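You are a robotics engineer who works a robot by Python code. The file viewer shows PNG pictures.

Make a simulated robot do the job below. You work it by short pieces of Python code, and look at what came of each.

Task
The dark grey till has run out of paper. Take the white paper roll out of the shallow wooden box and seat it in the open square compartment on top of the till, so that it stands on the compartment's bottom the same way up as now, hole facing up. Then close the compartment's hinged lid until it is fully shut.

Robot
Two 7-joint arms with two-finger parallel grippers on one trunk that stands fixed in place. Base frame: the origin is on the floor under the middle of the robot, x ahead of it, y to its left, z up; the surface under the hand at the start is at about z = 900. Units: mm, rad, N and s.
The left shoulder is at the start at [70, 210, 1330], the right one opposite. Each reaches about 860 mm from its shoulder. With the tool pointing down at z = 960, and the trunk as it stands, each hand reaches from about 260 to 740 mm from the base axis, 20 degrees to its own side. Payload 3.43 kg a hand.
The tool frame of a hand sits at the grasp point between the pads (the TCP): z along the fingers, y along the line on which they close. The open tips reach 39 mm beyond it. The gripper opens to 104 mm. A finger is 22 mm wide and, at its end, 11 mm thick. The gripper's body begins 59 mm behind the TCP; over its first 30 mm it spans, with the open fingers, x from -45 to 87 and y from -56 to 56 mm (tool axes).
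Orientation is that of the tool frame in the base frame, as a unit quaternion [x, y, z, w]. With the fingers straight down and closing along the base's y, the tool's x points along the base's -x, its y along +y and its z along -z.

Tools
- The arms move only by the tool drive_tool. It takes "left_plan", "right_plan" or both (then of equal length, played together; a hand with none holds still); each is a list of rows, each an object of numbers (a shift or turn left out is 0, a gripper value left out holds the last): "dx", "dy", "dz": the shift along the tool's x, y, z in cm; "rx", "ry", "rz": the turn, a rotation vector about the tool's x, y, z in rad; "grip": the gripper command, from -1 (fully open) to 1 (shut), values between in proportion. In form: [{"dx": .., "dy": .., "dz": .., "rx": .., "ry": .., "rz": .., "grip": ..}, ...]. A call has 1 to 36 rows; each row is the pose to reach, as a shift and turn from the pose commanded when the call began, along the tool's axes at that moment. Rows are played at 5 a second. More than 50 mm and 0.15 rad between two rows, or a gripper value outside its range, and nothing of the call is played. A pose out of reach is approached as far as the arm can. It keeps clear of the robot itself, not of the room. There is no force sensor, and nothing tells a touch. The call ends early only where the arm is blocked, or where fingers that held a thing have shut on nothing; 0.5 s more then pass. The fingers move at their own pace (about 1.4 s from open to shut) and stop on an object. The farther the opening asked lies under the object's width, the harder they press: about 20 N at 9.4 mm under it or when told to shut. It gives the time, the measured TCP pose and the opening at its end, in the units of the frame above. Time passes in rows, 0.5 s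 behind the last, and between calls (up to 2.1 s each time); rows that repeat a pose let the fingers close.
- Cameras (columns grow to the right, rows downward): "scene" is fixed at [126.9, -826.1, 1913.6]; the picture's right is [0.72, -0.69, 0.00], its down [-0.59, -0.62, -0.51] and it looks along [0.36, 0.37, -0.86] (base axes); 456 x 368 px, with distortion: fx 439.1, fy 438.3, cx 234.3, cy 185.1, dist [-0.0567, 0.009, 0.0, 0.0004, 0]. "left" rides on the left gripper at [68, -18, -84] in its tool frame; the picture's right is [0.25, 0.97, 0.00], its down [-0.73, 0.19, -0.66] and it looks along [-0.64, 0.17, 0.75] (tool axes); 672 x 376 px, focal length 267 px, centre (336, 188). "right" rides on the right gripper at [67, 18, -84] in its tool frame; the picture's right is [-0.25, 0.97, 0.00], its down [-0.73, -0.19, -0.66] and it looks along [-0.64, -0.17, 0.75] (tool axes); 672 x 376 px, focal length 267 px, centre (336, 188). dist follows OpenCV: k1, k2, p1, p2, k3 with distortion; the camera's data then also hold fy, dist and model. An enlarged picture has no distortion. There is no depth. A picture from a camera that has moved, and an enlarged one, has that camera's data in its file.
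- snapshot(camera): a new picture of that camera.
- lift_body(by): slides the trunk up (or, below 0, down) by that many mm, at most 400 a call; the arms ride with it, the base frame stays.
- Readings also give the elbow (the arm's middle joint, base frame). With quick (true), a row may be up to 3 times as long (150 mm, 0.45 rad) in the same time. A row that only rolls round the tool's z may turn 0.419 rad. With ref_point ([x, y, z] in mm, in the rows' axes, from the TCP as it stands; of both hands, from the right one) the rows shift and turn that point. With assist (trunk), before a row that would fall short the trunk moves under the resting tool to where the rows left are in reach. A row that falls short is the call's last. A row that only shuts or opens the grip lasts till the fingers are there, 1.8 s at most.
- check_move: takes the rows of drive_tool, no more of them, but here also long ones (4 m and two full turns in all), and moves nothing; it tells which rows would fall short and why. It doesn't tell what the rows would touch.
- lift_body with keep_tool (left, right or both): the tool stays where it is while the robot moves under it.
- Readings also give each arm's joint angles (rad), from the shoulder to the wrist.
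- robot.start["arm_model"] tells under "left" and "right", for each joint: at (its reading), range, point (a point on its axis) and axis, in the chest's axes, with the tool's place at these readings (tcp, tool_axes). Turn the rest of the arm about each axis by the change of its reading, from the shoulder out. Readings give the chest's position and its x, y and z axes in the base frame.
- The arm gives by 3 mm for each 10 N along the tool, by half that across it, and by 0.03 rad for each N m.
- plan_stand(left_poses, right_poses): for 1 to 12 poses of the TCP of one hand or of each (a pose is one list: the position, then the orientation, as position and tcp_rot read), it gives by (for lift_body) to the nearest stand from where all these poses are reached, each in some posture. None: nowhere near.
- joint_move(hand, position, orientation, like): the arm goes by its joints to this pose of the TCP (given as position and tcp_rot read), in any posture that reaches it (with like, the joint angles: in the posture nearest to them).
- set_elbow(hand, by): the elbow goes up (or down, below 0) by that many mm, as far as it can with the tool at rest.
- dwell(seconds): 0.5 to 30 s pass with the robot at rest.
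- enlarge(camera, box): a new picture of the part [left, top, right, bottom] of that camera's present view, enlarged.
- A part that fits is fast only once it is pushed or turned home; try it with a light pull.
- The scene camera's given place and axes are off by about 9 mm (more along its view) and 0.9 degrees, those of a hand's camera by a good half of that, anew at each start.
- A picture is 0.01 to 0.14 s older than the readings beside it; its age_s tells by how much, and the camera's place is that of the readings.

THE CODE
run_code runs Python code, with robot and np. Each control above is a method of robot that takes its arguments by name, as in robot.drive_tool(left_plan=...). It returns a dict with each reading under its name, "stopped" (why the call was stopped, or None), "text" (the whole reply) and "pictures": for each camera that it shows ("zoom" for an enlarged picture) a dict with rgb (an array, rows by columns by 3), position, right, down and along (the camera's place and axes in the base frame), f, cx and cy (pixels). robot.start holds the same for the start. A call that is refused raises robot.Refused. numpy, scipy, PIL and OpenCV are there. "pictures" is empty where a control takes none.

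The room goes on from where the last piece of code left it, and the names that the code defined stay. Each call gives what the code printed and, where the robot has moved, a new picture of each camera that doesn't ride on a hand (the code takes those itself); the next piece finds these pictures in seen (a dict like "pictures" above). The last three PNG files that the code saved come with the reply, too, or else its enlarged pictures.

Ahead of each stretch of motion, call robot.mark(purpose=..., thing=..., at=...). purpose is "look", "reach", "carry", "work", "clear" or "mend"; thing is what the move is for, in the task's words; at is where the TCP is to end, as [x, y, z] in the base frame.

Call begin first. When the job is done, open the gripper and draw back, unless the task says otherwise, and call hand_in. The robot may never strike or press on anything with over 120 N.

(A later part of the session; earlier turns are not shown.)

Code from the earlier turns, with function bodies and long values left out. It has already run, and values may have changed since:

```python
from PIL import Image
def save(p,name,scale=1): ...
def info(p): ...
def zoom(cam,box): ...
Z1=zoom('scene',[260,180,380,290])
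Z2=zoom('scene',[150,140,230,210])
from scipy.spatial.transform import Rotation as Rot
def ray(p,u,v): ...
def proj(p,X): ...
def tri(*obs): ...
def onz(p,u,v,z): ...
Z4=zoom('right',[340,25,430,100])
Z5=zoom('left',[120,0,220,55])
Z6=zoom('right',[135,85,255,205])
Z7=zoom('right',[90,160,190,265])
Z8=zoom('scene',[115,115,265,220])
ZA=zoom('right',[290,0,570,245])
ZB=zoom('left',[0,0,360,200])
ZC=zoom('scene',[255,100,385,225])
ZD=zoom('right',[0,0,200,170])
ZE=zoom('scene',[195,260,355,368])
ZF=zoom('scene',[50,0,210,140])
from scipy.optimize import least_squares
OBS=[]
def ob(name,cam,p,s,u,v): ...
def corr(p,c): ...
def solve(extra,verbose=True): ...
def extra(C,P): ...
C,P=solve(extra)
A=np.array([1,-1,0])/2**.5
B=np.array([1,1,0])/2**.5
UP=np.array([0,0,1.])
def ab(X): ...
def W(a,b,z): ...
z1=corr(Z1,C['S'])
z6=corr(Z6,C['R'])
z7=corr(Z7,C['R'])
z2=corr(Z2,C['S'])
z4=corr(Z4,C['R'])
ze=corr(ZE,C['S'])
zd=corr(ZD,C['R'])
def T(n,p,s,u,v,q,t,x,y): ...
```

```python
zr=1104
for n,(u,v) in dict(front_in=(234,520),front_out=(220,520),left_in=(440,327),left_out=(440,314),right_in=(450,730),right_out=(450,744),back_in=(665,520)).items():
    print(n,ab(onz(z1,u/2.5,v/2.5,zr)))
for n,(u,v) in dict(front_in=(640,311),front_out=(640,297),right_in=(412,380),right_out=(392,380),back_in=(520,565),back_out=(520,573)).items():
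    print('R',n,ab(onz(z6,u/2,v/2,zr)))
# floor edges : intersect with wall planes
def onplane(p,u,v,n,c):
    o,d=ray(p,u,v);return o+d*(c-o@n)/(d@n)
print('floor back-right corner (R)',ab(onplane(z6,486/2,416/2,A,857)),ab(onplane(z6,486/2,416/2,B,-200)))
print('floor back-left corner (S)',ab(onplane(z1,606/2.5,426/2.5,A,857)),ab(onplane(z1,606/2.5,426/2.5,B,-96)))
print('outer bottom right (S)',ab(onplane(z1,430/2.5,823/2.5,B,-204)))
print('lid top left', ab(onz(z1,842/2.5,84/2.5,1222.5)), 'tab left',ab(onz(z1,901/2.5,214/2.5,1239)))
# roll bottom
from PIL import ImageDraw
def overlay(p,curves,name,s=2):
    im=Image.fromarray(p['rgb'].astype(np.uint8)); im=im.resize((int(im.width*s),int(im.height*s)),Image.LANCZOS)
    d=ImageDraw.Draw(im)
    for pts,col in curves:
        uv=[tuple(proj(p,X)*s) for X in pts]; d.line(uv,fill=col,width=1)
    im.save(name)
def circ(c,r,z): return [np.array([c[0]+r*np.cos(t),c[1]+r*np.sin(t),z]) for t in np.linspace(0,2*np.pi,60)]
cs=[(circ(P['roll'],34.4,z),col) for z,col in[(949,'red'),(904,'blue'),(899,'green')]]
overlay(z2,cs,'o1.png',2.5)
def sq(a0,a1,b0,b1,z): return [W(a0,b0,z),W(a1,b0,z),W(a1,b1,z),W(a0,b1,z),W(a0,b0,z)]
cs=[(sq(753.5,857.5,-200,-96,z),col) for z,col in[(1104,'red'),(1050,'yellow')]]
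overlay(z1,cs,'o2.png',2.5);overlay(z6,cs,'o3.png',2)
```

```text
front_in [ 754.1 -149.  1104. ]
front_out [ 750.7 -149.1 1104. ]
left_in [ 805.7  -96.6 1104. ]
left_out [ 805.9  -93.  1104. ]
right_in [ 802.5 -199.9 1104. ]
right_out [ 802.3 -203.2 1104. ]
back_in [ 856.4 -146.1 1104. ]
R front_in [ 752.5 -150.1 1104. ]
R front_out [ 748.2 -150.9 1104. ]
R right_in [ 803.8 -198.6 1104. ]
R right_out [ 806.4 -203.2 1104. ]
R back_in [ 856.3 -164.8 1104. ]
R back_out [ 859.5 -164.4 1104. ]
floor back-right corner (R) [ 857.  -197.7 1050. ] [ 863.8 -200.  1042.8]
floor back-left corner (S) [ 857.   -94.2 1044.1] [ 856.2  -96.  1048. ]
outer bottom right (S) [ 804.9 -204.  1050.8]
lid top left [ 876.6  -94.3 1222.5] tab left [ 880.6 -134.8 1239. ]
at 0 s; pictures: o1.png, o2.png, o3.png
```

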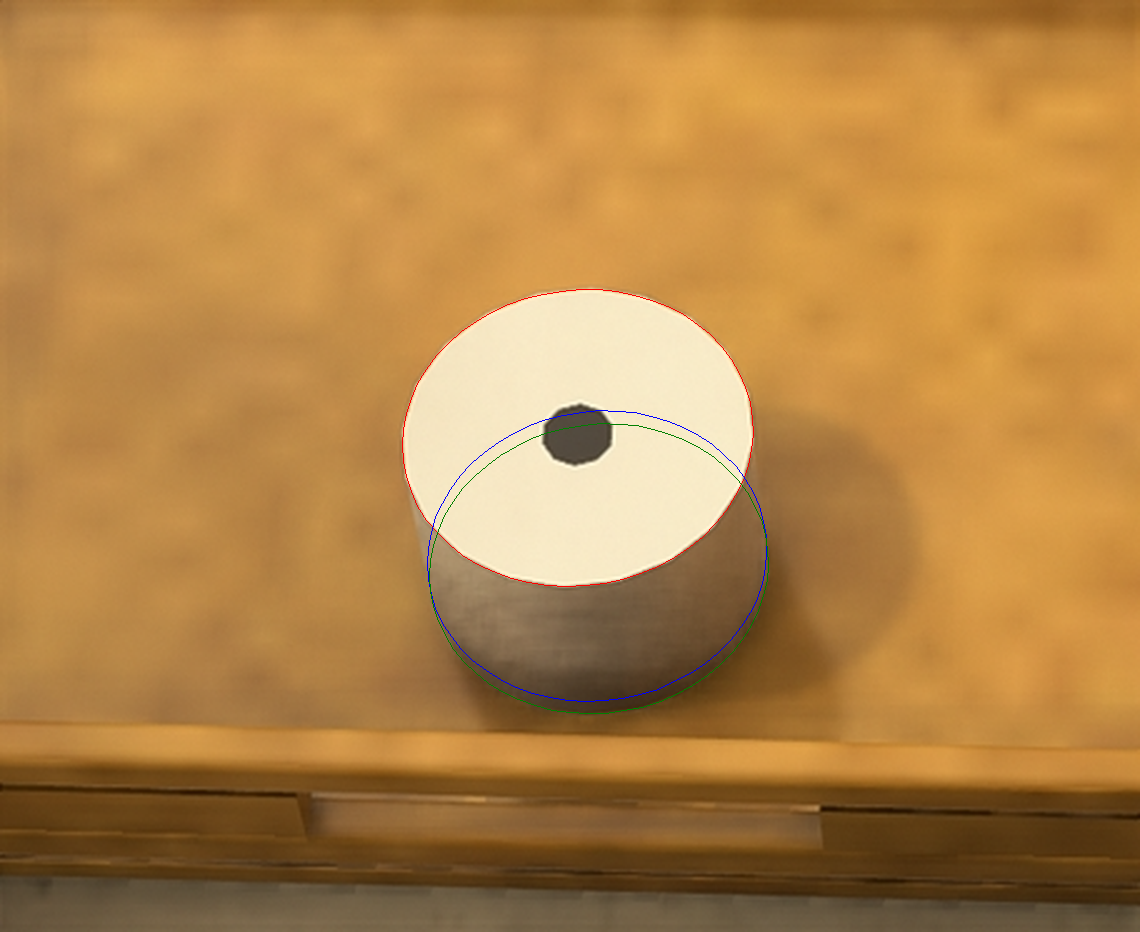

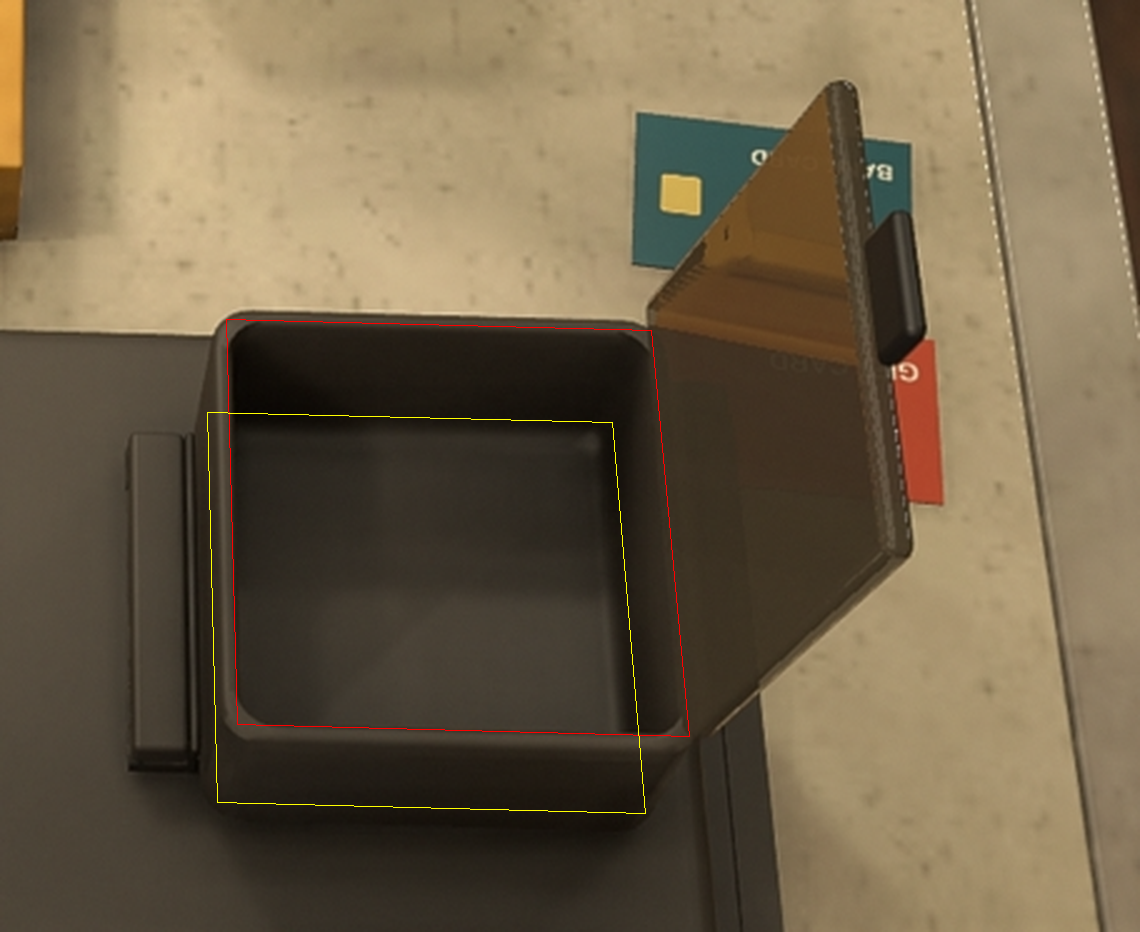

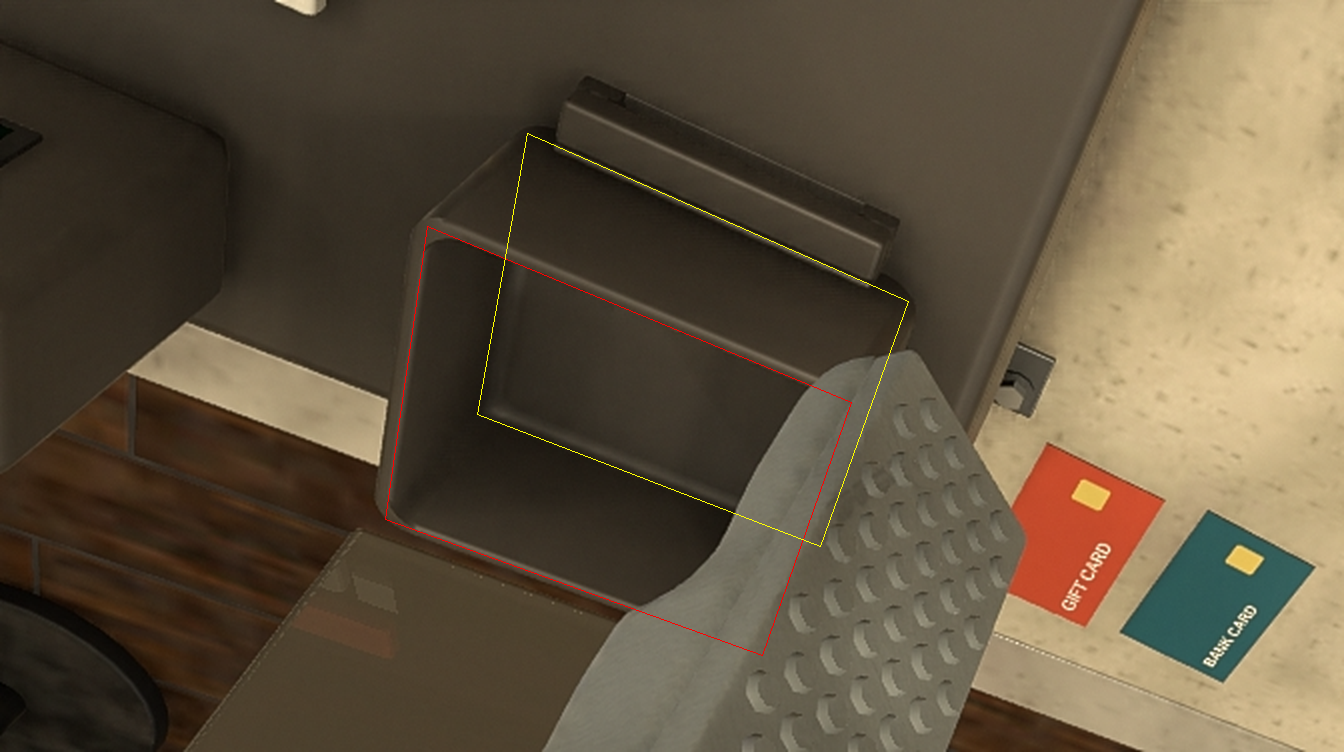

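```python
st=robot.start
p0=np.array(st['right_position']);R0m=Rot.from_quat(st['right_tcp_rot']).as_matrix()
def boxc(x0,x1,y0,y1,z0,z1,p,Rm,col):
    c=[]
    f=lambda *v:p+Rm@np.array(v,float)
    for z in(z0,z1): c.append(([f(x0,y0,z),f(x1,y0,z),f(x1,y1,z),f(x0,y1,z),f(x0,y0,z)],col))
    for x in(x0,x1):
        for y in(y0,y1): c.append(([f(x,y,z0),f(x,y,z1)],col))
    return c
zf=corr(ZF,C['S'])
cs=boxc(-11,11,-63,-52,-40,39,p0,R0m,'red')+boxc(-11,11,52,63,-40,39,p0,R0m,'red')+boxc(-22,22,-56,56,-115,-59,p0,R0m,'cyan')+boxc(-45,87,-20,20,-89,-59,p0,R0m,'yellow')
overlay(zf,cs,'o1.png',2.5)
AM=st['arm_model']['right']
def fk(q,chest=None,axes=None):
    chest=np.array(st['chest position'] if chest is None else chest);ax=np.array(st['chest axes'] if axes is None else axes).T
    Rm=np.eye(3);t=np.zeros(3);pts=[]
    for i in range(7):
        p=np.array(AM['point'][i]);a=np.array(AM['axis'][i]);a=a/np.linalg.norm(a)
        pts.append(chest+ax@(Rm@p+t))
        Ri=Rot.from_rotvec(a*(q[i]-AM['at'][i])).as_matrix()
        t=Rm@(p-Ri@p)+t;Rm=Rm@Ri
    return chest+ax@(Rm@np.array(AM['tcp'])+t), ax@Rm@np.array(AM['tool_axes']).T, np.array(pts)
print(fk(st['right_joint angles']))
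RD=np.diag([-1.,1,-1])
def Ryaw(deg,tilt=0):
    # yaw about base z, then lean so that fingers point outward along A
    return Rot.from_rotvec(-B*np.radians(tilt)).as_matrix()@Rot.from_euler('z',deg,degrees=True).as_matrix()@RD
print(Ryaw(0,20)[:,2]@A)
cmd=[p0.copy(),R0m.copy()]
def rows(poses,base=None):
    p,Rm=base or cmd;out=[]
    for q in poses:
        d=Rm.T@(np.array(q[0])-p)/10;rv=Rot.from_matrix(Rm.T@q[1]).as_rotvec()
        r=dict(dx=d[0],dy=d[1],dz=d[2],rx=rv[0],ry=rv[1],rz=rv[2])
        if len(q)>2 and q[2] is not None: r['grip']=q[2]
        out.append({k:float(v) for k,v in r.items()})
    return out
r=robot.check_move(right_plan=rows([([457,-307,1060],RD),([457,-307,955],RD),([457,-330,1180],RD),(W(805,-148,1190),RD),(W(805,-148,1103),RD)]))
print(r['text'])
```

```text
(array([ 341.78835296, -373.83755635, 1400.38004895]), array([[-1.00001085e+00,  1.92455030e-04,  2.42066848e-04],
       [ 2.04238299e-04,  1.00000209e+00,  1.41216154e-03],
       [-2.42163968e-04,  1.41300186e-03, -1.00001294e+00]]), array([[  71.20144   , -138.50096   , 1329.5208    ],
       [  71.20167226, -209.20112   , 1329.50768002],
       [  70.76649382, -268.72049592, 1417.86241012],
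       [  98.39286758, -399.62634061, 1629.57084699],
       [ 308.45888004, -319.28712258, 1640.20440142],
       [ 341.83807056, -374.09836218, 1599.88233128],
       [ 341.83138414, -374.0161943 , 1544.88170972]]))
0.3420201433256686
right hand would fall short: row 2 (row 2: joint 1, 2 at its end (1 is at the shoulder); short by 11.0 mm and 0.0 rad; another posture of the arm reaches the last pose; with assist the robot looks for a place from which the rows are in reach)
at 0 s; pictures: scene, o1.png
```

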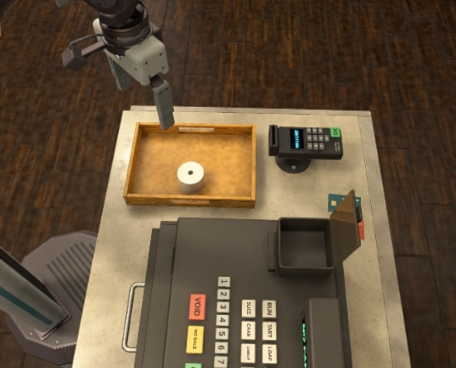

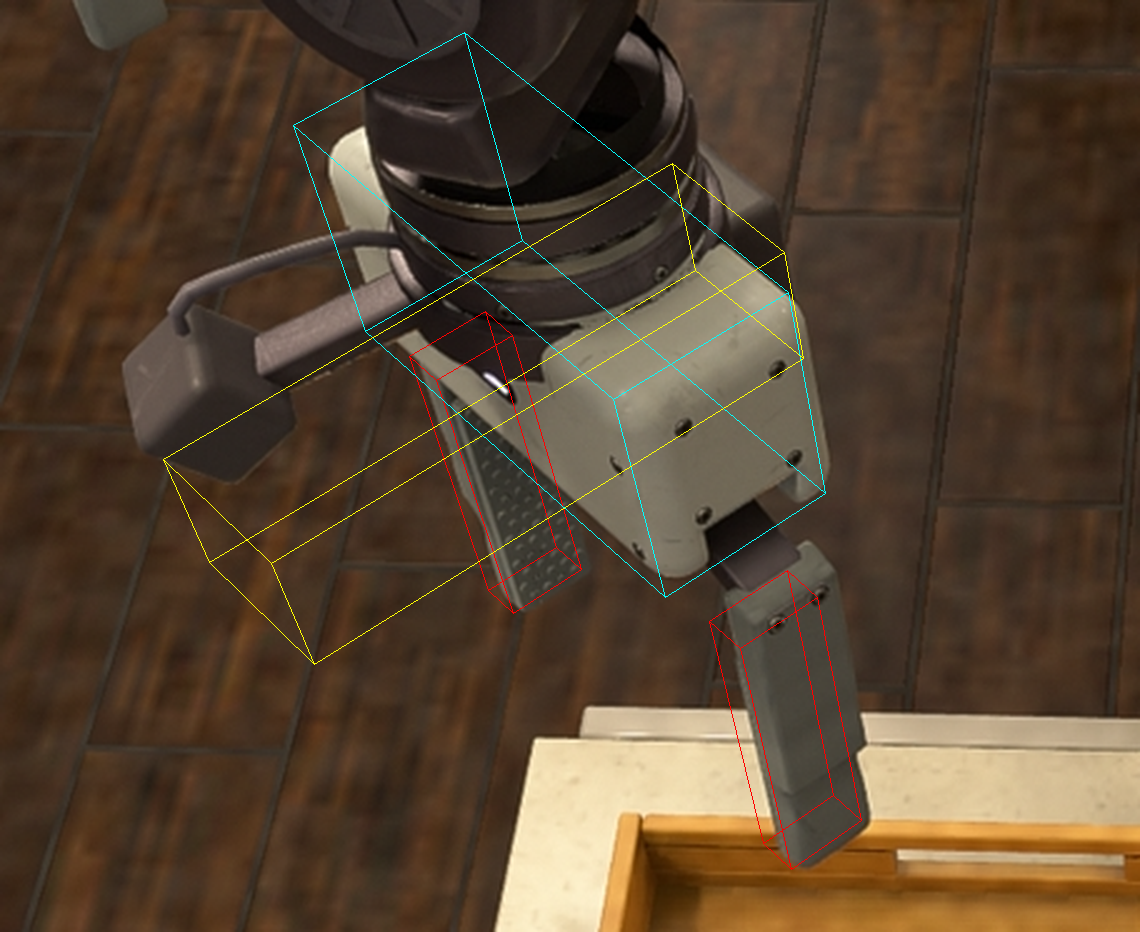

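```python
rng=np.array(AM['range']);q0=np.array(st['right_joint angles'])
for e in (0.035,0.2,0.4,0.6,0.8,1.0,1.4,1.87):
    q=q0.copy();q[3]=e;_,_,pts=fk(q);print(e,np.linalg.norm(pts[5]-pts[1]).round(1))
def ik(p,Rm,qs,w=0.5,elz=None):
    def f(q):
        t,Rr,pts=fk(q)
        r=np.r_[t-p,300*Rot.from_matrix(Rm.T@Rr).as_rotvec(),w*(q-qs)]
        if elz is not None: r=np.r_[r,0.05*(pts[3][2]-elz)]
        return r
    s=least_squares(f,np.clip(qs,rng[:,0]+1e-3,rng[:,1]-1e-3),bounds=(rng[:,0],rng[:,1]))
    return s.x,np.linalg.norm(s.fun[:6]),fk(s.x)[2][3]
for name,p,Rm in [('pre',np.array([457,-307,1060]),RD),('grasp',np.array([457,-307,955]),RD),('above',W(805,-148,1190),RD),('in',W(805,-148,1103),RD)]:
    qs=q0.copy()
    for elz in (1550,1500,1450,1400,1350,1300,1250):
        qs,e,el=ik(p,Rm,qs,elz=elz);print(name,elz,qs.round(2),round(e,1),el.round())
```

```text
0.035 593.7
0.2 596.0
0.4 593.6
0.6 585.6
0.8 572.2
1.0 553.4
1.4 500.8
1.87 416.8
pre 1550 [-0.88  2.57  0.33  2.   -0.64  0.23  2.74] 0.1 [ 323. -394. 1501.]
pre 1500 [-0.88  2.56  0.34  2.   -0.64  0.23  2.74] 0.0 [ 323. -395. 1500.]
pre 1450 [-1.02  2.38  0.68  1.98 -0.98  0.18  2.66] 0.0 [ 313. -441. 1451.]
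pre 1400 [-1.15  2.29  0.93  1.96 -1.18  0.13  2.62] 0.0 [ 310. -460. 1416.]
pre 1350 [-1.15  2.29  0.93  1.96 -1.18  0.13  2.62] 0.1 [ 310. -460. 1416.]
pre 1300 [-1.15  2.29  0.93  1.96 -1.18  0.13  2.62] 0.1 [ 310. -460. 1416.]
pre 1250 [-1.15  2.29  0.93  1.96 -1.18  0.13  2.62] 0.2 [ 309. -460. 1416.]
grasp 1550 [-1.15  2.57  0.33  1.9  -0.52  0.06  2.7 ] 8.8 [ 360. -394. 1427.]
grasp 1500 [-1.15  2.57  0.33  1.9  -0.52  0.06  2.7 ] 8.8 [ 360. -394. 1427.]
grasp 1450 [-1.15  2.57  0.33  1.9  -0.52  0.06  2.7 ] 8.8 [ 360. -394. 1427.]
grasp 1400 [-1.15  2.57  0.33  1.9  -0.52  0.06  2.7 ] 8.8 [ 360. -394. 1427.]
grasp 1350 [-1.15  2.57  0.33  1.9  -0.52  0.06  2.7 ] 8.8 [ 360. -394. 1427.]
grasp 1300 [-1.15  2.57  0.33  1.9  -0.52  0.06  2.7 ] 8.8 [ 360. -394. 1427.]
grasp 1250 [-1.15  2.57  0.33  1.9  -0.52  0.06  2.7 ] 8.8 [ 360. -394. 1427.]
above 1550 [-0.84  2.42 -0.52  0.94 -0.04  1.16  2.25] 0.3 [ 279. -455. 1481.]
above 1500 [-0.84  2.42 -0.53  0.93 -0.    1.16  2.27] 0.1 [ 280. -455. 1481.]
above 1450 [-0.94  2.36 -0.14  0.74 -0.83  1.16  1.61] 0.0 [ 291. -462. 1452.]
above 1400 [-1.15  2.38 -0.03  0.42 -1.16  1.29  1.27] 0.0 [ 318. -454. 1406.]
above 1350 [-1.15  2.38 -0.03  0.42 -1.16  1.29  1.27] 0.0 [ 318. -454. 1406.]
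above 1300 [-1.15  2.38 -0.03  0.42 -1.16  1.29  1.27] 0.1 [ 318. -454. 1406.]
above 1250 [-1.15  2.38 -0.03  0.42 -1.16  1.29  1.27] 0.1 [ 318. -454. 1406.]
in 1550 [-1.    2.36 -0.41  0.96 -0.02  1.    2.26] 0.5 [ 290. -469. 1437.]
in 1500 [-1.    2.36 -0.42  0.96 -0.    1.01  2.27] 0.3 [ 291. -469. 1437.]
in 1450 [-1.    2.36 -0.42  0.95 -0.    1.01  2.27] 0.1 [ 291. -469. 1437.]
in 1400 [-1.12  2.26  0.13  0.74 -0.89  0.95  1.57] 0.0 [ 291. -480. 1403.]
in 1350 [-1.15  2.26  0.19  0.69 -0.96  0.95  1.5 ] 0.0 [ 294. -479. 1396.]
in 1300 [-1.15  2.26  0.19  0.69 -0.96  0.95  1.5 ] 0.1 [ 294. -479. 1396.]
in 1250 [-1.15  2.26  0.19  0.69 -0.96  0.95  1.5 ] 0.1 [ 294. -479. 1396.]
at 0 s; pictures: none, as the robot has not moved
```

```python
za=corr(ZA,C['R'])
for n,(u,v) in dict(padtip=(697,274),tipout=(745,268),tipout2=(775,292),stepb=(815,343),stept=(862,347),mid=(900,385),mid2=(1000,490),up=(1238,728),padend=(925,555),padend2=(893,562)).items():
    for pp in (za,ZA):
        o,d=ray(pp,u/2,v/2);o=R0m.T@(o-p0);d=R0m.T@d;print(n,(o+d*(11-o[0])/d[0]).round(1),end='  ')
    print()
for dz in (50,70,100):
    o=np.array([0,0,dz])
    Rl=Ryaw(-45,25)
    tip=lambda a,z,Rm:W(a,-148,z)-39*Rm[:,2]
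    path=[([457,-307,1060],RD),([457,-307,955],RD),([457,-330,1180],RD),(W(805,-148,1190),RD),(W(805,-148,1103),RD),(W(805,-148,1200),RD),(tip(850,1255,Rl),Rl),(tip(915,1250,Rl),Rl),(tip(920,1200,Rl),Rl),(tip(800,1190,Rl),Rl),(tip(765,1110,Ryaw(-45,10)),Ryaw(-45,10))]
    print(dz,robot.check_move(right_plan=rows([(np.array(p)+o,Rm) for p,Rm in path]))['text'])
    qs=q0.copy()
    for p,Rm in path:
        qs,e,el=ik(np.array(p)+o,Rm,qs);print('   ',qs.round(2),round(e,1),el.round())
```

```text
padtip [11.  53.1 35.1]  padtip [11.  51.2 38.3]  
tipout [11.  59.3 33.1]  tipout [11.  57.4 36.4]  
tipout2 [11.  60.1 23.7]  tipout2 [11.  58.3 27. ]  
stepb [11.  59.4  8.3]  stepb [11.  57.6 11.5]  
stept [11.  63.4  5. ]  stept [11.  61.7  8.3]  
mid [11.  63.3 -4.4]  mid [11.  61.7 -1.1]  
mid2 [ 11.   62.9 -24.1]  mid2 [ 11.   61.3 -21. ]  
up [ 11.   63.  -51.4]  up [ 11.   61.5 -48.3]  
padend [ 11.   53.6 -30.4]  padend [ 11.   52.  -27.5]  
padend2 [ 11.   51.  -30.5]  padend2 [ 11.   49.3 -27.6]  
50 every row is in reach
    [-0.81  2.46  0.52  2.01 -0.88  0.31  2.7 ] 0.0 [ 296. -421. 1507.]
    [-1.09  2.47  0.5   1.94 -0.75  0.11  2.68] 0.0 [ 339. -418. 1439.]
    [-0.53  2.48  0.49  1.92 -1.05  0.61  2.55] 0.0 [ 239. -417. 1565.]
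    [-0.82  2.43 -0.4   0.81 -0.47  1.28  1.9 ] 0.0 [ 281. -449. 1489.]
    [-0.91  2.35 -0.28  0.91 -0.44  1.08  1.94] 0.0 [ 282. -467. 1457.]
    [-0.81  2.44 -0.42  0.8  -0.45  1.31  1.92] 0.0 [ 281. -447. 1492.]
    [-0.46  2.44 -0.25  1.03 -0.74  0.77  2.53] 0.0 [ 215. -445. 1555.]
    [-0.87  2.42 -0.32  0.46 -0.4   1.15  2.72] 0.0 [ 287. -452. 1475.]
    [-0.87  2.38 -0.26  0.6  -0.41  0.99  2.71] 0.0 [ 283. -459. 1470.]
    [-0.29  2.46 -0.45  1.49 -0.49  0.51  2.78] 0.0 [ 174. -442. 1579.]
    [-0.47  2.4  -0.42  1.42 -0.49  0.69  2.77] 0.0 [ 210. -457. 1544.]
70 every row is in reach
    [-0.76  2.46  0.52  2.01 -0.91  0.36  2.69] 0.0 [ 287. -421. 1518.]
    [-1.04  2.47  0.5   1.96 -0.78  0.14  2.69] 0.0 [ 331. -419. 1453.]
    [-0.49  2.5   0.49  1.89 -1.07  0.66  2.53] 0.0 [ 233. -411. 1575.]
    [-0.8   2.45 -0.43  0.78 -0.45  1.34  1.91] 0.0 [ 281. -446. 1494.]
    [-0.88  2.37 -0.32  0.9  -0.43  1.12  1.95] 0.0 [ 281. -463. 1467.]
    [-0.8   2.46 -0.46  0.76 -0.42  1.37  1.93] 0.0 [ 281. -444. 1497.]
    [-0.47  2.47 -0.27  0.97 -0.74  0.84  2.52] 0.0 [ 220. -437. 1560.]
    [-0.89  2.41 -0.37  0.35 -0.3   1.25  2.81] 0.0 [ 290. -454. 1469.]
    [-0.86  2.4  -0.32  0.55 -0.33  1.06  2.78] 0.0 [ 284. -456. 1474.]
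    [-0.3   2.52 -0.51  1.47 -0.41  0.58  2.82] 0.0 [ 178. -427. 1591.]
    [-0.46  2.46 -0.49  1.41 -0.41  0.75  2.81] 0.0 [ 213. -444. 1557.]
100 right hand would fall short: row 8 (row 8: the arm is stretched; short by 6.0 mm and 0.0 rad; another posture of the arm reaches the last pose; with assist the robot looks for a place from which the rows are in reach)
    [-0.69  2.47  0.53  2.   -0.94  0.43  2.68] 0.0 [ 275. -418. 1534.]
    [-0.95  2.46  0.51  1.98 -0.82  0.2   2.69] 0.0 [ 319. -421. 1473.]
    [-0.44  2.53  0.48  1.84 -1.1   0.74  2.48] 0.0 [ 223. -401. 1589.]
    [-0.79  2.47 -0.48  0.71 -0.41  1.43  1.93] 0.0 [ 282. -441. 1499.]
    [-0.84  2.4  -0.37  0.88 -0.41  1.19  1.96] 0.0 [ 280. -456. 1480.]
    [-0.79  2.47 -0.5   0.69 -0.37  1.46  1.96] 0.0 [ 281. -441. 1501.]
    [-0.49  2.51 -0.31  0.87 -0.74  0.96  2.5 ] 0.0 [ 230. -427. 1563.]
    [-0.93  2.39 -0.43  0.19 -0.07  1.39  3.  ] 4.3 [ 289. -461. 1457.]
    [-0.87  2.41 -0.44  0.46 -0.11  1.18  2.97] 0.0 [ 283. -457. 1474.]
    [-0.28  2.57 -0.53  1.42 -0.4   0.66  2.82] 0.0 [ 178. -415. 1600.]
    [-0.43  2.5  -0.52  1.38 -0.4   0.82  2.81] 0.0 [ 210. -434. 1569.]
at 0 s; pictures: scene
```

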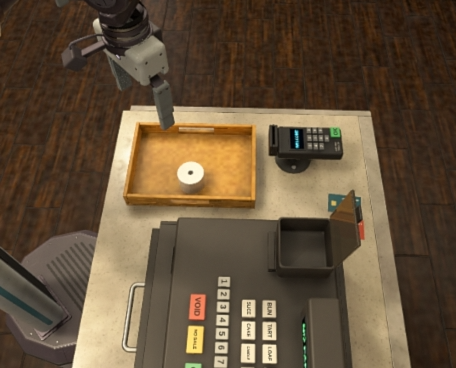

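```python
from scipy.spatial.transform import Slerp
from scipy.interpolate import CubicSpline, PchipInterpolator
G=lambda gap: float(np.clip(1-2*gap/104,-1,1))
def ease(n): 
    t=np.arange(1,n+1)/n; return (1-np.cos(np.pi*t))/2
last=None
def go(poses):
    global last
    last=robot.drive_tool(right_plan=rows(poses))
    if not last['stopped']:
        cmd[0]=np.array(poses[-1][0],float);cmd[1]=poses[-1][1]
    print(last['text']);print('cmd',cmd[0].round(1))
    return last
robot.mark(purpose='reach',thing='white paper roll',at=[457,-307,960])
r=robot.lift_body(by=-50);print(r['text'])
cmd=[np.array(r['right_position'],float),Rot.from_quat(r['right_tcp_rot']).as_matrix()]
pa=cmd[0].copy();pb=np.array([457.,-307.,1035.])
poses=[]
for s in ease(14):
    sx=1-(1-s)**1.6
    poses.append((np.r_[pa[:2]+(pb[:2]-pa[:2])*sx,pa[2]+(pb[2]-pa[2])*s],RD,G(92)))
print(robot.check_move(right_plan=rows(poses))['text'])
r=go(poses);r1=r
R1=robot.snapshot(camera='right')['pictures']['right'];print(info(R1));save(R1,'r1.png',2)
```

```text
time_s: 1.2
left_position: [377.5, -15.1, 1363.7]
left_tcp_rot: [-0.001, 1.0, 0.001, -0.001]
left_finger_gap: 103.8
left_joint angles: [2.812, 0.033, -2.063, 1.665, -0.951, 1.194, -3.005]
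left_elbow: [200.4, 192.0, 1608.5]
right_position: [343.9, -375.9, 1349.3]
right_tcp_rot: [-0.001, 1.0, 0.0, 0.0]
right_finger_gap: 104.0
right_joint angles: [0.005, 2.55, 0.328, 1.869, -1.44, 1.011, 2.117]
right_elbow: [96.6, -399.7, 1578.3]
trunk travel left (down, up): [-775.0, 165.0]
chest position: [2.3, -1.7, 1280.6]
chest axes: [[1.0, 0.0, -0.0021], [0.0, 1.0, 0.0014], [0.0021, -0.0014, 1.0]]
every row is in reach
time_s: 5.0
left_position: [377.9, -15.6, 1363.7]
left_tcp_rot: [-0.001, 1.0, 0.001, -0.001]
left_finger_gap: 103.8
left_joint angles: [2.813, 0.033, -2.061, 1.667, -0.951, 1.194, -3.004]
left_elbow: [195.4, 194.0, 1609.8]
right_position: [454.8, -305.9, 1036.7]
right_tcp_rot: [-0.001, 1.0, 0.001, 0.0]
right_finger_gap: 92.1
right_joint angles: [-0.92, 2.4, 0.635, 2.007, -0.969, 0.239, 2.688]
right_elbow: [304.5, -436.3, 1427.3]
right joints allow a turn about the tool's z of: [0.349, -5.585]
trunk travel left (down, up): [-775.0, 165.0]
chest position: [4.7, -2.3, 1278.7]
chest axes: [[1.0, 0.0, -0.0033], [0.0, 1.0, 0.0015], [0.0033, -0.0015, 1.0]]
cmd [ 457. -307. 1035.]
{'position': [390.0, -287.7, 1118.9], 'right': [0.2542, 0.9672, 0.0016], 'down': [0.7313, -0.1933, 0.6541], 'along': [0.6329, -0.1652, -0.7564], 'f': 266.7, 'cx': 336.0, 'cy': 188.0, 'age_s': 0.05}
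at 5 s; pictures: scene, r1.png
```

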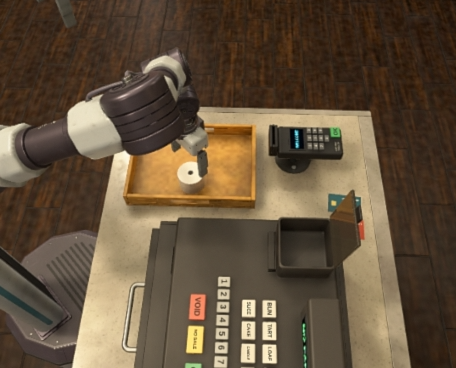

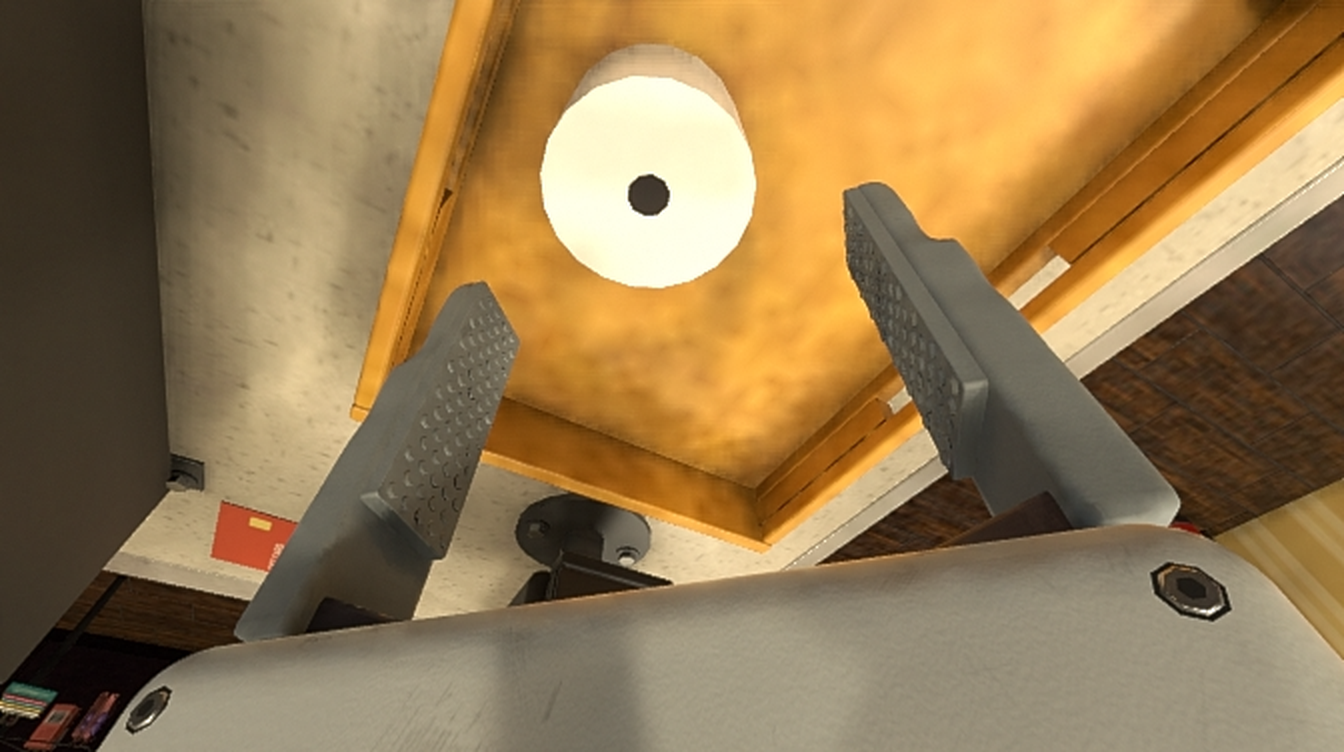

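```python
ob('roll','R',R1,2,648.5,195);ob('t_br','R',R1,2,350,417);ob('t_bl','R',R1,2,763,552)
ob('g1','R',R1,2,220,499);ob('g1','R',Z6,2,1048,443)
ob('gchip','R',R1,2,260,523);ob('gchip','R',Z6,2,1091,495)
p1=np.array(r1['right_position']);R1m=Rot.from_quat(r1['right_tcp_rot']).as_matrix()
def extra(C,P):
    r=[]
    for g in (['t_fl','t_bl','t_br'],['c_fl','k1','k2','k3','k4','chip','g1','gchip'],['n1','n2','n3','n4','bun','tart','loaf','slice','cake','candle']):
        m=np.mean([P[n][2] for n in g]); r+=[(P[n][2]-m)/0.7 for n in g]
    return r
C,P=solve(extra)
r1c=corr(R1,C['R'])
cs=boxc(-11,11,-57,-46,-30,39,p1,R1m,'red')+boxc(-11,11,46,57,-30,39,p1,R1m,'red')+[(circ(P['roll'],34.3,P['roll'][2]),'blue'),(circ(P['roll'],34.3,P['roll'][2]-50),'green')]
overlay(r1c,cs,'o1.png',2)
overlay(R1,cs,'o2.png',2)
print(onz(R1,648.5/2,195/2,P['roll'][2]))
```

```text
cost 22.63006664928018 74
S [-3.6070e+00 -8.1290e-01  1.9198e+00 -1.0900e-02 -5.2000e-03 -2.5000e-03]
R [ 3.1543e+00  1.2439e+00 -3.9617e+00  3.5000e-03 -7.3000e-03  9.2000e-03]
L [-4.2734 -2.1705  2.3619  0.0083  0.0043 -0.0094]
bun [ 325.  -707.  1057.7] [2.7 2.4 2.9]
c_fl [467.7  27.1 898.8] [2.7 2.5 3. ]
cake [ 266.6 -708.3 1057.9] [2.7 2.4 2.9]
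candle [ 236.9 -737.9 1058. ] [2.8 2.5 2.9]
chip [ 681.3 -608.8  899.3] [2.8 2.6 2.9]
g1 [ 599.9 -664.7  898.8] [2.8 2.8 2.9]
gchip [ 630.4 -659.1  898.9] [2.9 2.8 2.9]
k1 [ 693.5 -580.1  899.2] [2.8 2.6 2.9]
k2 [ 652.  -613.7  898.8] [2.8 2.6 2.9]
k3 [ 747.5 -646.6  899.1] [2.9 2.8 3. ]
k4 [ 705.8 -680.1  899. ] [3.  2.9 3. ]
loaf [ 265.3 -766.6 1057.9] [2.8 2.5 2.9]
n1 [ 298.7 -606.2 1057.7] [2.6 2.3 2.9]
n2 [ 280.2 -624.2 1057.6] [2.6 2.4 2.9]
n3 [ 262.2 -642.4 1057.8] [2.6 2.4 2.9]
n4 [ 243.8 -660.2 1058. ] [2.7 2.4 2.9]
ok [ 794.2 -495.8  996.5] [2.8 2.7 3. ]
p1 [ 712.2 -479.6  996.6] [2.7 2.6 2.9]
p9 [ 769.  -465.8  996.2] [2.7 2.6 2.9]
roll [ 452.2 -309.1  955.1] [2.5 2.2 2.8]
slice [ 296.6 -678.6 1057.7] [2.7 2.4 2.9]
t_bl [ 689.8 -308.3  944.3] [2.7 2.4 2.7]
t_br [ 520.6 -476.7  944.8] [2.5 2.4 2.7]
t_fl [454.8 -71.8 944.7] [2.6 2.3 2.8]
tart [ 295.  -736.7 1057.9] [2.8 2.5 2.9]
[ 452.53074003 -311.50707156  955.11376561]
at 5 s; pictures: o1.png, o2.png
```

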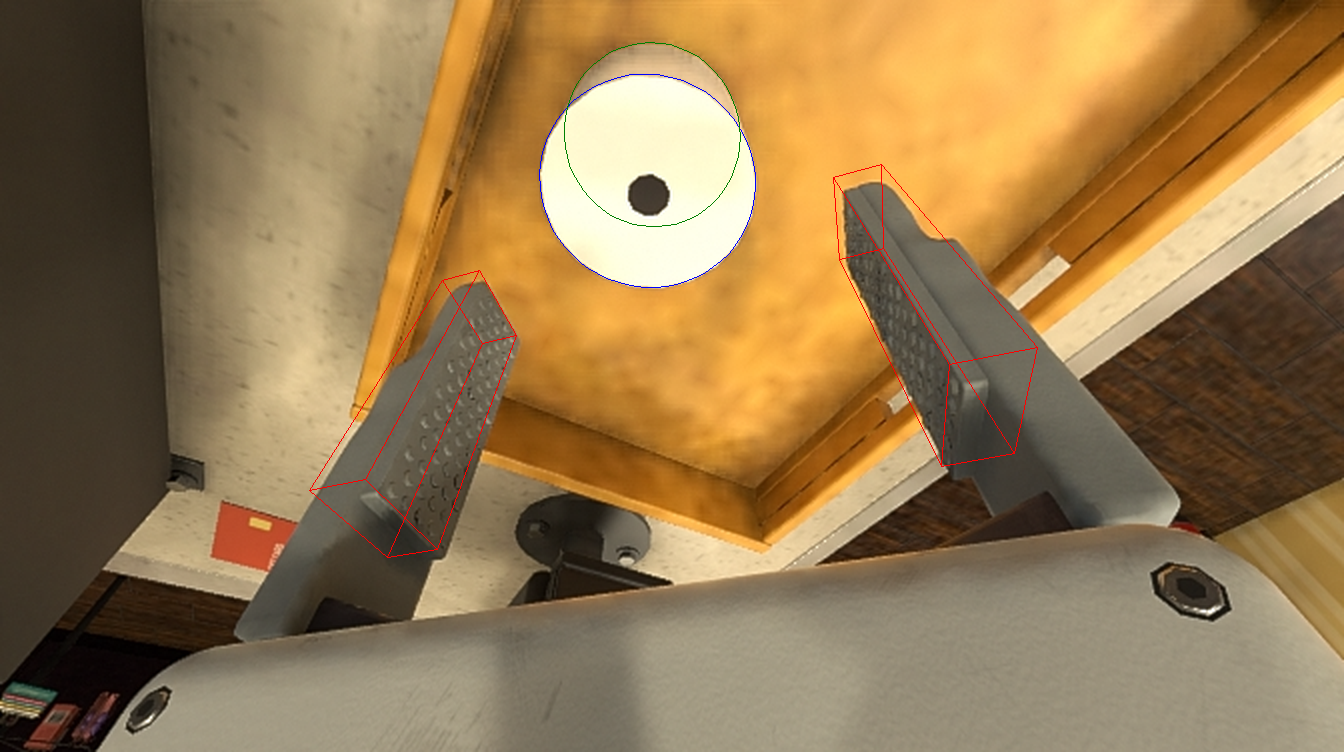

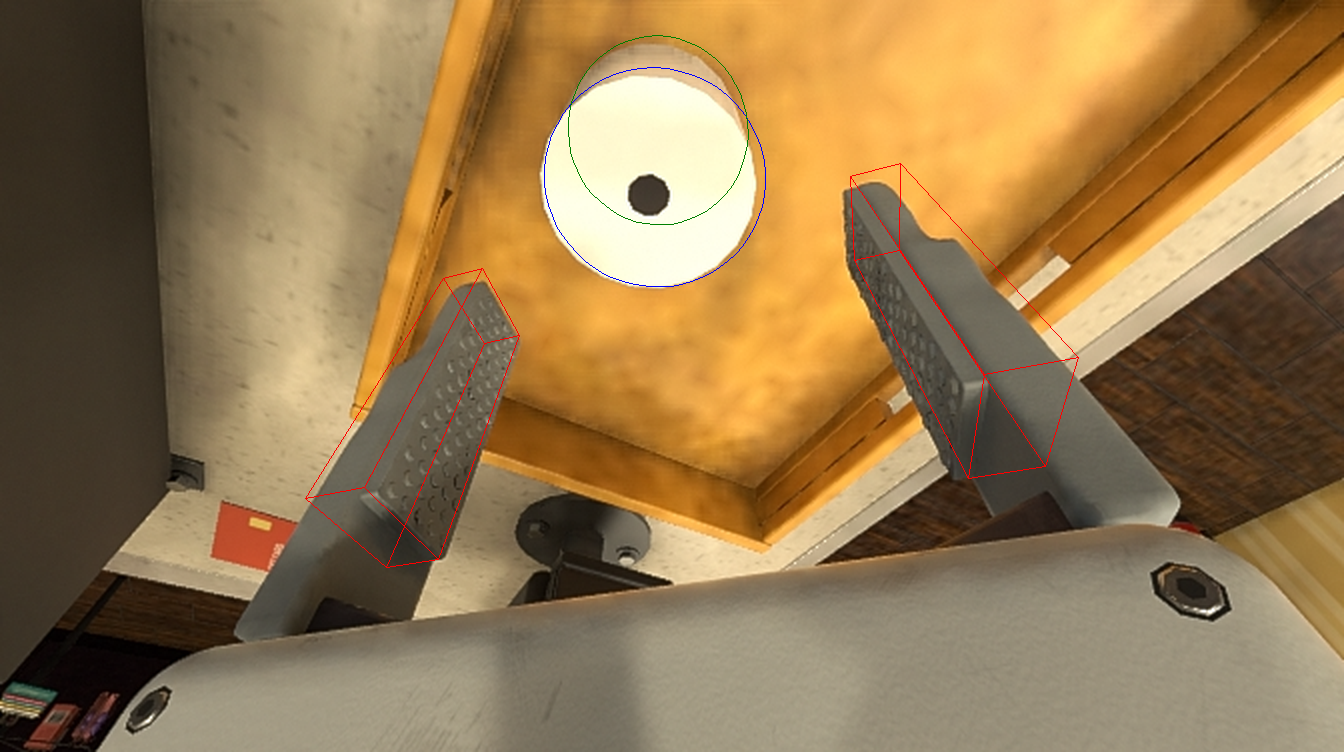

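```python
padobs=[((1,-1,0),(484,283)),((-1,-1,0),(519,342)),((1,-1,1),(381,494)),((-1,-1,1),(442,555)),((1,1,0),(844,190)),((-1,1,0),(846,262)),((1,1,1),(963,385)),((-1,1,1),(953,476))]
def padres(c,g):
    q=corr(R1,c);r=[]
    for (sx,sy,k),uv in padobs:
        X=p1+R1m@np.array([sx*g[0],sy*46.05,g[1+k]])
        r+=list((proj(q,X)*2-uv)/3)
    return r
s=least_squares(lambda x:np.r_[padres(x[:6],x[6:]),x[:6]/[3,3,4,.005,.005,.005]],np.r_[np.zeros(6),10,37,-29]);print(s.x.round(4),s.fun.round(1))
gpad=s.x[6:]
extra0=extra
def extra1(C,P): 
    g=least_squares(lambda g:padres(C['R'],g),gpad).x if False else gpad
    return extra0(C,P)+padres(C['R'],g)
C,P=solve(extra1)
```

```text
[ 5.98800e-01 -1.84370e+00 -2.83780e+00 -3.00000e-04 -1.00000e-04
  4.50000e-03  9.92950e+00  3.91874e+01 -2.86266e+01] [ 0.5 -0.5 -0.  -0.7 -0.7 -0.2  0.1  0.  -0.3  0.6  0.5  1.   0.2  0.3
  0.  -0.6  0.2 -0.6 -0.7 -0.1 -0.   0.9]
cost 25.639549338129832 90
S [-3.7483e+00  8.7380e-01  2.6770e+00 -1.2100e-02 -5.3000e-03 -2.4000e-03]
R [ 1.4692 -1.4777 -2.7473  0.0034 -0.0072  0.009 ]
L [-5.0585e+00 -4.2056e+00  3.0999e+00  1.0000e-02  4.7000e-03 -9.3000e-03]
bun [ 323.4 -708.2 1055.1] [1.1 1.2 1.3]
c_fl [466.1  26.  896. ] [1.2 1.1 1.1]
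cake [ 265.1 -709.5 1055.3] [1.1 1.2 1.3]
candle [ 235.3 -739.1 1055.4] [1.2 1.3 1.3]
chip [ 679.8 -610.2  896.5] [1.3 1.2 1.1]
g1 [ 598.4 -666.   896. ] [1.3 1.7 1. ]
gchip [ 628.9 -660.5  896.1] [1.4 1.7 1. ]
k1 [ 692.  -581.4  896.4] [1.3 1.2 1.1]
k2 [ 650.5 -615.   896. ] [1.3 1.2 1.1]
k3 [ 746.  -647.9  896.3] [1.5 1.4 1.1]
k4 [ 704.3 -681.4  896.2] [1.6 1.6 1.2]
loaf [ 263.8 -767.9 1055.3] [1.2 1.3 1.3]
n1 [ 297.1 -607.4 1055.1] [0.9 1.  1.4]
n2 [ 278.7 -625.4 1055.1] [0.9 1.1 1.4]
n3 [ 260.7 -643.5 1055.2] [1.  1.1 1.4]
n4 [ 242.2 -661.4 1055.5] [1.  1.2 1.4]
ok [ 792.8 -497.   993.5] [1.4 1.3 1.3]
p1 [ 710.8 -480.8  993.7] [1.2 1.1 1.2]
p9 [ 767.6 -467.   993.3] [1.4 1.2 1.3]
roll [ 450.5 -310.4  952.5] [0.6 0.4 1.3]
slice [ 295.1 -679.8 1055.2] [1.  1.2 1.4]
t_bl [ 688.2 -309.6  941.6] [1.3 0.8 0.9]
t_br [ 519.  -478.   942.1] [0.8 0.9 0.8]
t_fl [453.2 -72.9 941.9] [1.  0.8 1.1]
tart [ 293.5 -738.  1055.3] [1.2 1.3 1.3]
at 5 s; pictures: none, as the robot has not moved
```

```python
cmd=[np.array([455.3,-306.2,1036.2]),RD]
pa=cmd[0].copy();pg=np.array([451.,-310.4,964.])
robot.mark(purpose='reach',thing='white paper roll',at=pg.tolist())
poses=[(pa+(pg-pa)*s,RD,G(92)) for s in ease(6)]+[(pg,RD,1.0)]
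r=go(poses);r2=r
R2=robot.snapshot(camera='right')['pictures']['right'];save(R2,'r2.png',2)
Z=zoom('scene',[150,120,240,210]);save(Z,'z.png',2);ZG=Z
```

```text
time_s: 7.8
left_position: [378.0, -15.7, 1363.6]
left_tcp_rot: [-0.001, 1.0, 0.001, -0.001]
left_finger_gap: 103.8
left_joint angles: [2.813, 0.033, -2.061, 1.667, -0.951, 1.194, -3.004]
left_elbow: [196.6, 196.5, 1613.6]
right_position: [451.7, -309.9, 963.5]
right_tcp_rot: [-0.001, 1.0, -0.001, 0.002]
right_finger_gap: 65.7
right_joint angles: [-1.098, 2.402, 0.6, 1.972, -0.86, 0.087, 2.663]
right_elbow: [325.8, -434.5, 1382.3]
right joints allow a turn about the tool's z of: [0.349, -5.585]
trunk travel left (down, up): [-775.0, 165.0]
chest position: [4.8, -2.3, 1278.7]
chest axes: [[1.0, 0.0, -0.0034], [0.0, 1.0, 0.0016], [0.0034, -0.0016, 1.0]]
cmd [ 451.  -310.4  964. ]
at 8 s; pictures: scene, r2.png, z.png
```

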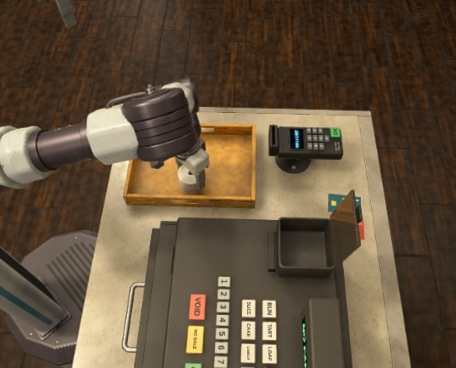

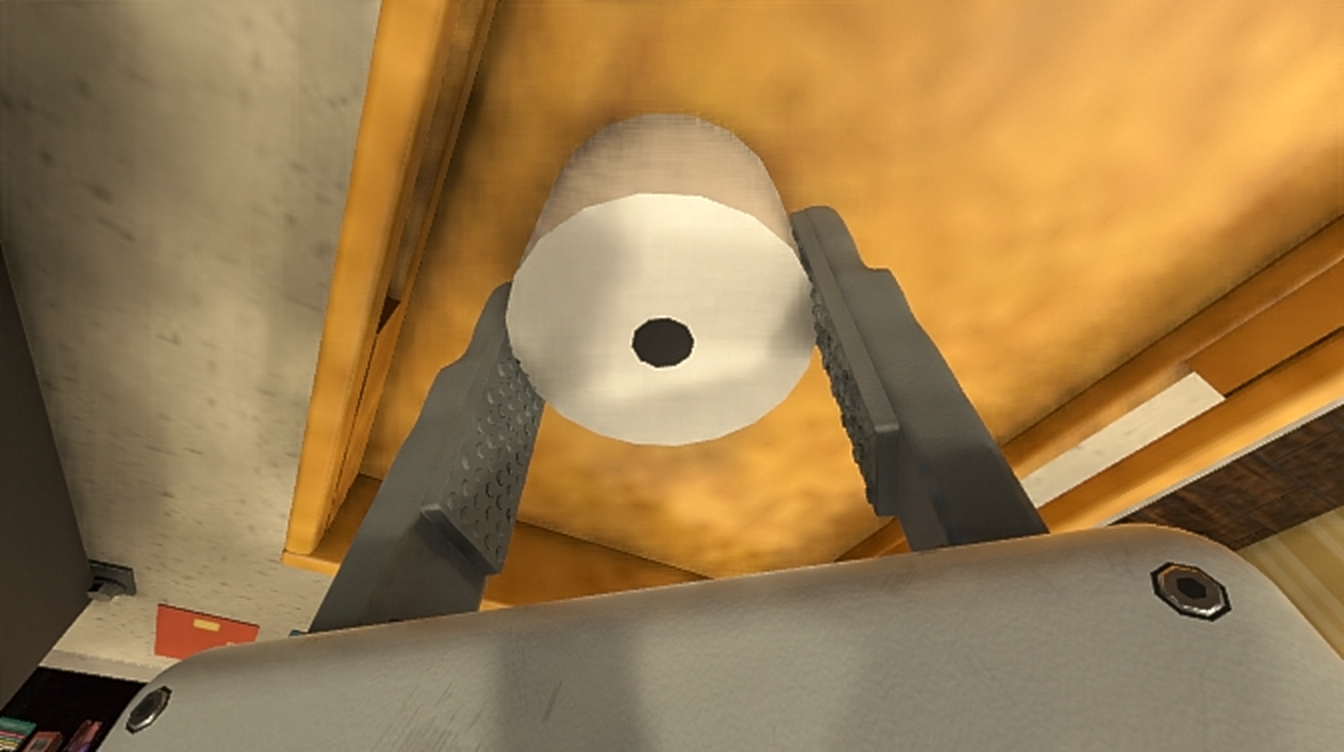

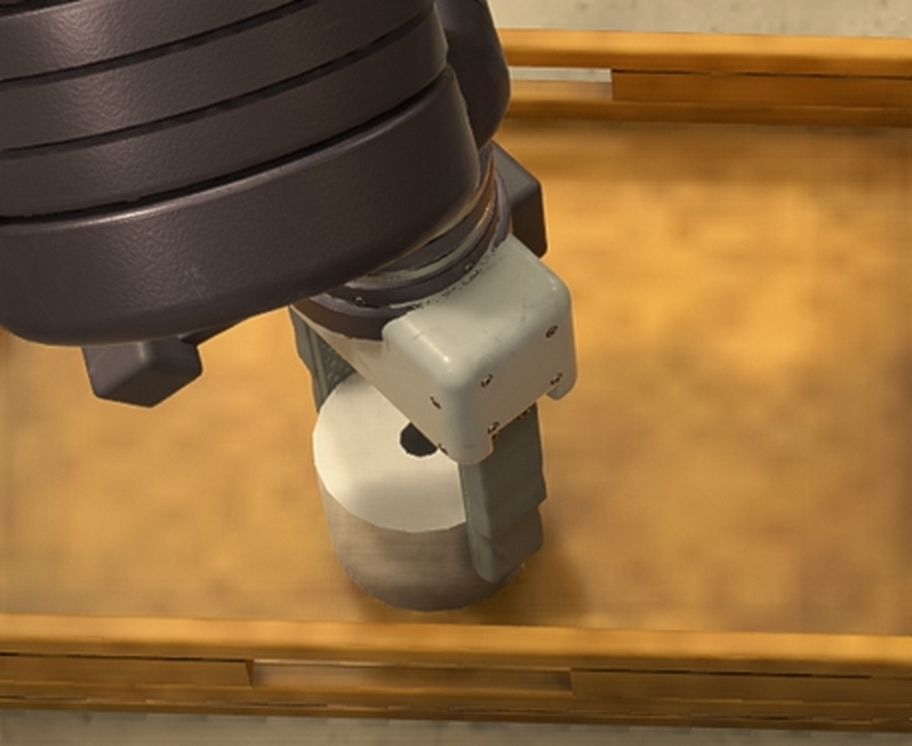

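```python
def remeasure():
    global z1,z6,z7,ze,zd
    z1=corr(Z1,C['S']);z6=corr(Z6,C['R']);z7=corr(Z7,C['R']);ze=corr(ZE,C['S']);zd=corr(ZD,C['R'])
    zs=[T('rim front-right outer',z1,2.5,232,732,z6,2,423,222)[2],T('rim front-right inner',z1,2.5,247,717,z6,2,437,241)[2],T('rim back-right inner',z1,2.5,675,727,z6,2,399,517)[2]]
    T('lid top right',z1,2.5,903,553,z7,2,410,462)
    T('lid bottom right',z1,2.5,695,742,z7,2,706,68)
    T('tab right top',z1,2.5,918,340,z7,2,583,598)
    zr=np.mean(zs)
    for n,(u,v) in dict(front_in=(234,520),left_in=(440,327),right_in=(450,730),back_in=(665,520)).items():
        print(n,ab(onz(z1,u/2.5,v/2.5,zr)))
    for n,(u,v) in dict(front_in=(640,311),right_in=(412,380),back_in=(520,565)).items():
        print('R',n,ab(onz(z6,u/2,v/2,zr)))
remeasure()
r2c=corr(R2,C['R'])
print('roll now',onz(r2c,662.5/2,342/2,952.5),[np.linalg.norm(onz(r2c,u/2,v/2,952.5)-onz(r2c,662.5/2,342/2,952.5)).round(1) for u,v in[(660,193),(665,445),(507,315),(817,320)]])
```

```text
rim front-right outer [ 384.2 -673.3 1106.5] [ 747.8 -204.4 1106.5] [0.5, 0.5]
rim front-right inner [ 389.3 -673.3 1106.8] [ 751.4 -200.8 1106.8] [0.5, 0.5]
rim back-right inner [ 458.6 -742.  1106.1] [ 849.  -200.4 1106.1] [0.5, 0.5]
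lid top right [ 470.5 -761.7 1223.9] [ 871.3 -205.9 1223.9] [0.2, 0.2]
lid bottom right [ 455.6 -748.2 1113.9] [ 851.2 -206.9 1113.9] [0.2, 0.2]
tab right top [ 501.5 -736.3 1239.8] [ 875.3 -166.  1239.8] [0.6, 0.6]
front_in [ 749.3 -152.6 1106.5]
left_in [ 800.4 -101.  1106.5]
right_in [ 797.2 -203.  1106.5]
back_in [ 850.6 -150.  1106.5]
R front_in [ 747.6 -153.5 1106.5]
R right_in [ 798.7 -201.7 1106.5]
R back_in [ 850.5 -168.2 1106.5]
roll now [ 451.50675382 -312.25549804  952.5       ] [np.float64(34.1), np.float64(34.5), np.float64(34.2), np.float64(34.2)]
at 8 s; pictures: none, as the robot has not moved
```

```python
def bez(ctrl,t):
    c=np.array(ctrl,float)
    while len(c)>1: c=c[:-1]*(1-t)+c[1:]*t
    return c[0]
def bpath(ctrl,n):
    ts=np.linspace(0,1,400);pts=np.array([bez(ctrl,t) for t in ts]);L=np.r_[0,np.cumsum(np.linalg.norm(np.diff(pts,axis=0),axis=1))]
    return [bez(ctrl,np.interp(s*L[-1],L,ts)) for s in ease(n)]
pa=cmd[0].copy();ph=W(798.5,-151.8,1192)
ctrl=[pa,pa+[0,0,170],pa+[0,-20,290],W(740,-135,1235),ph]
pts=bpath(ctrl,20)
for p in pts: print(ab(p),end=' ')
poses=[(p,RD,1.0) for p in pts]
t=robot.check_move(right_plan=rows(poses))['text'];print(t)
if 'every row' in t:
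    robot.mark(purpose='carry',thing='white paper roll',at=W(799,-151.8,1112).round(1).tolist())
    r3=go(poses)
    R3=robot.snapshot(camera='right')['pictures']['right'];save(R3,'r3.png',2)
    ZH=zoom('scene',[245,160,385,290]);save(ZH,'z.png',2.5)
```

```text
[538.4  99.4 967.3] [538.4  99.4 977.2] [538.6  99.2 993.3] [ 539.2   98.5 1015.4] [ 540.8   96.8 1042.7] [ 544.3   92.9 1074.4] [ 551.4   85.  1108.8] [ 563.9   71.  1143. ] [ 582.7   50.1 1172.7] [ 606.8   23.7 1194.8] [ 633.7   -5.3 1209.2] [ 661.4  -34.5 1217. ] [ 688.7  -62.3 1219.9] [ 714.4  -87.4 1219.2] [ 737.9 -109.1 1215.8] [ 758.4 -126.6 1210.7] [ 775.3 -139.4 1204.6] [ 788.  -147.3 1198.6] [ 795.9 -150.9 1193.8] [ 798.5 -151.8 1192. ] every row is in reach
time_s: 12.3
left_position: [377.9, -15.5, 1363.8]
left_tcp_rot: [-0.001, 1.0, 0.001, -0.001]
left_finger_gap: 103.8
left_joint angles: [2.815, 0.037, -2.061, 1.669, -0.953, 1.194, -3.005]
left_elbow: [194.2, 195.5, 1612.4]
right_position: [458.5, -672.3, 1191.3]
right_tcp_rot: [-0.002, 1.0, 0.0, 0.0]
right_finger_gap: 65.7
right_joint angles: [-0.878, 2.419, -0.23, 0.682, -0.956, 1.281, 1.482]
right_elbow: [290.6, -450.5, 1425.0]
right joints allow a turn about the tool's z of: [1.745, -6.283]
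trunk travel left (down, up): [-775.0, 165.0]
chest position: [4.9, -3.0, 1279.0]
chest axes: [[1.0, 0.0, -0.0034], [0.0, 1.0, 0.0026], [0.0034, -0.0026, 1.0]]
cmd [ 457.3 -672.  1192. ]
at 12 s; pictures: scene, r3.png, z.png
```

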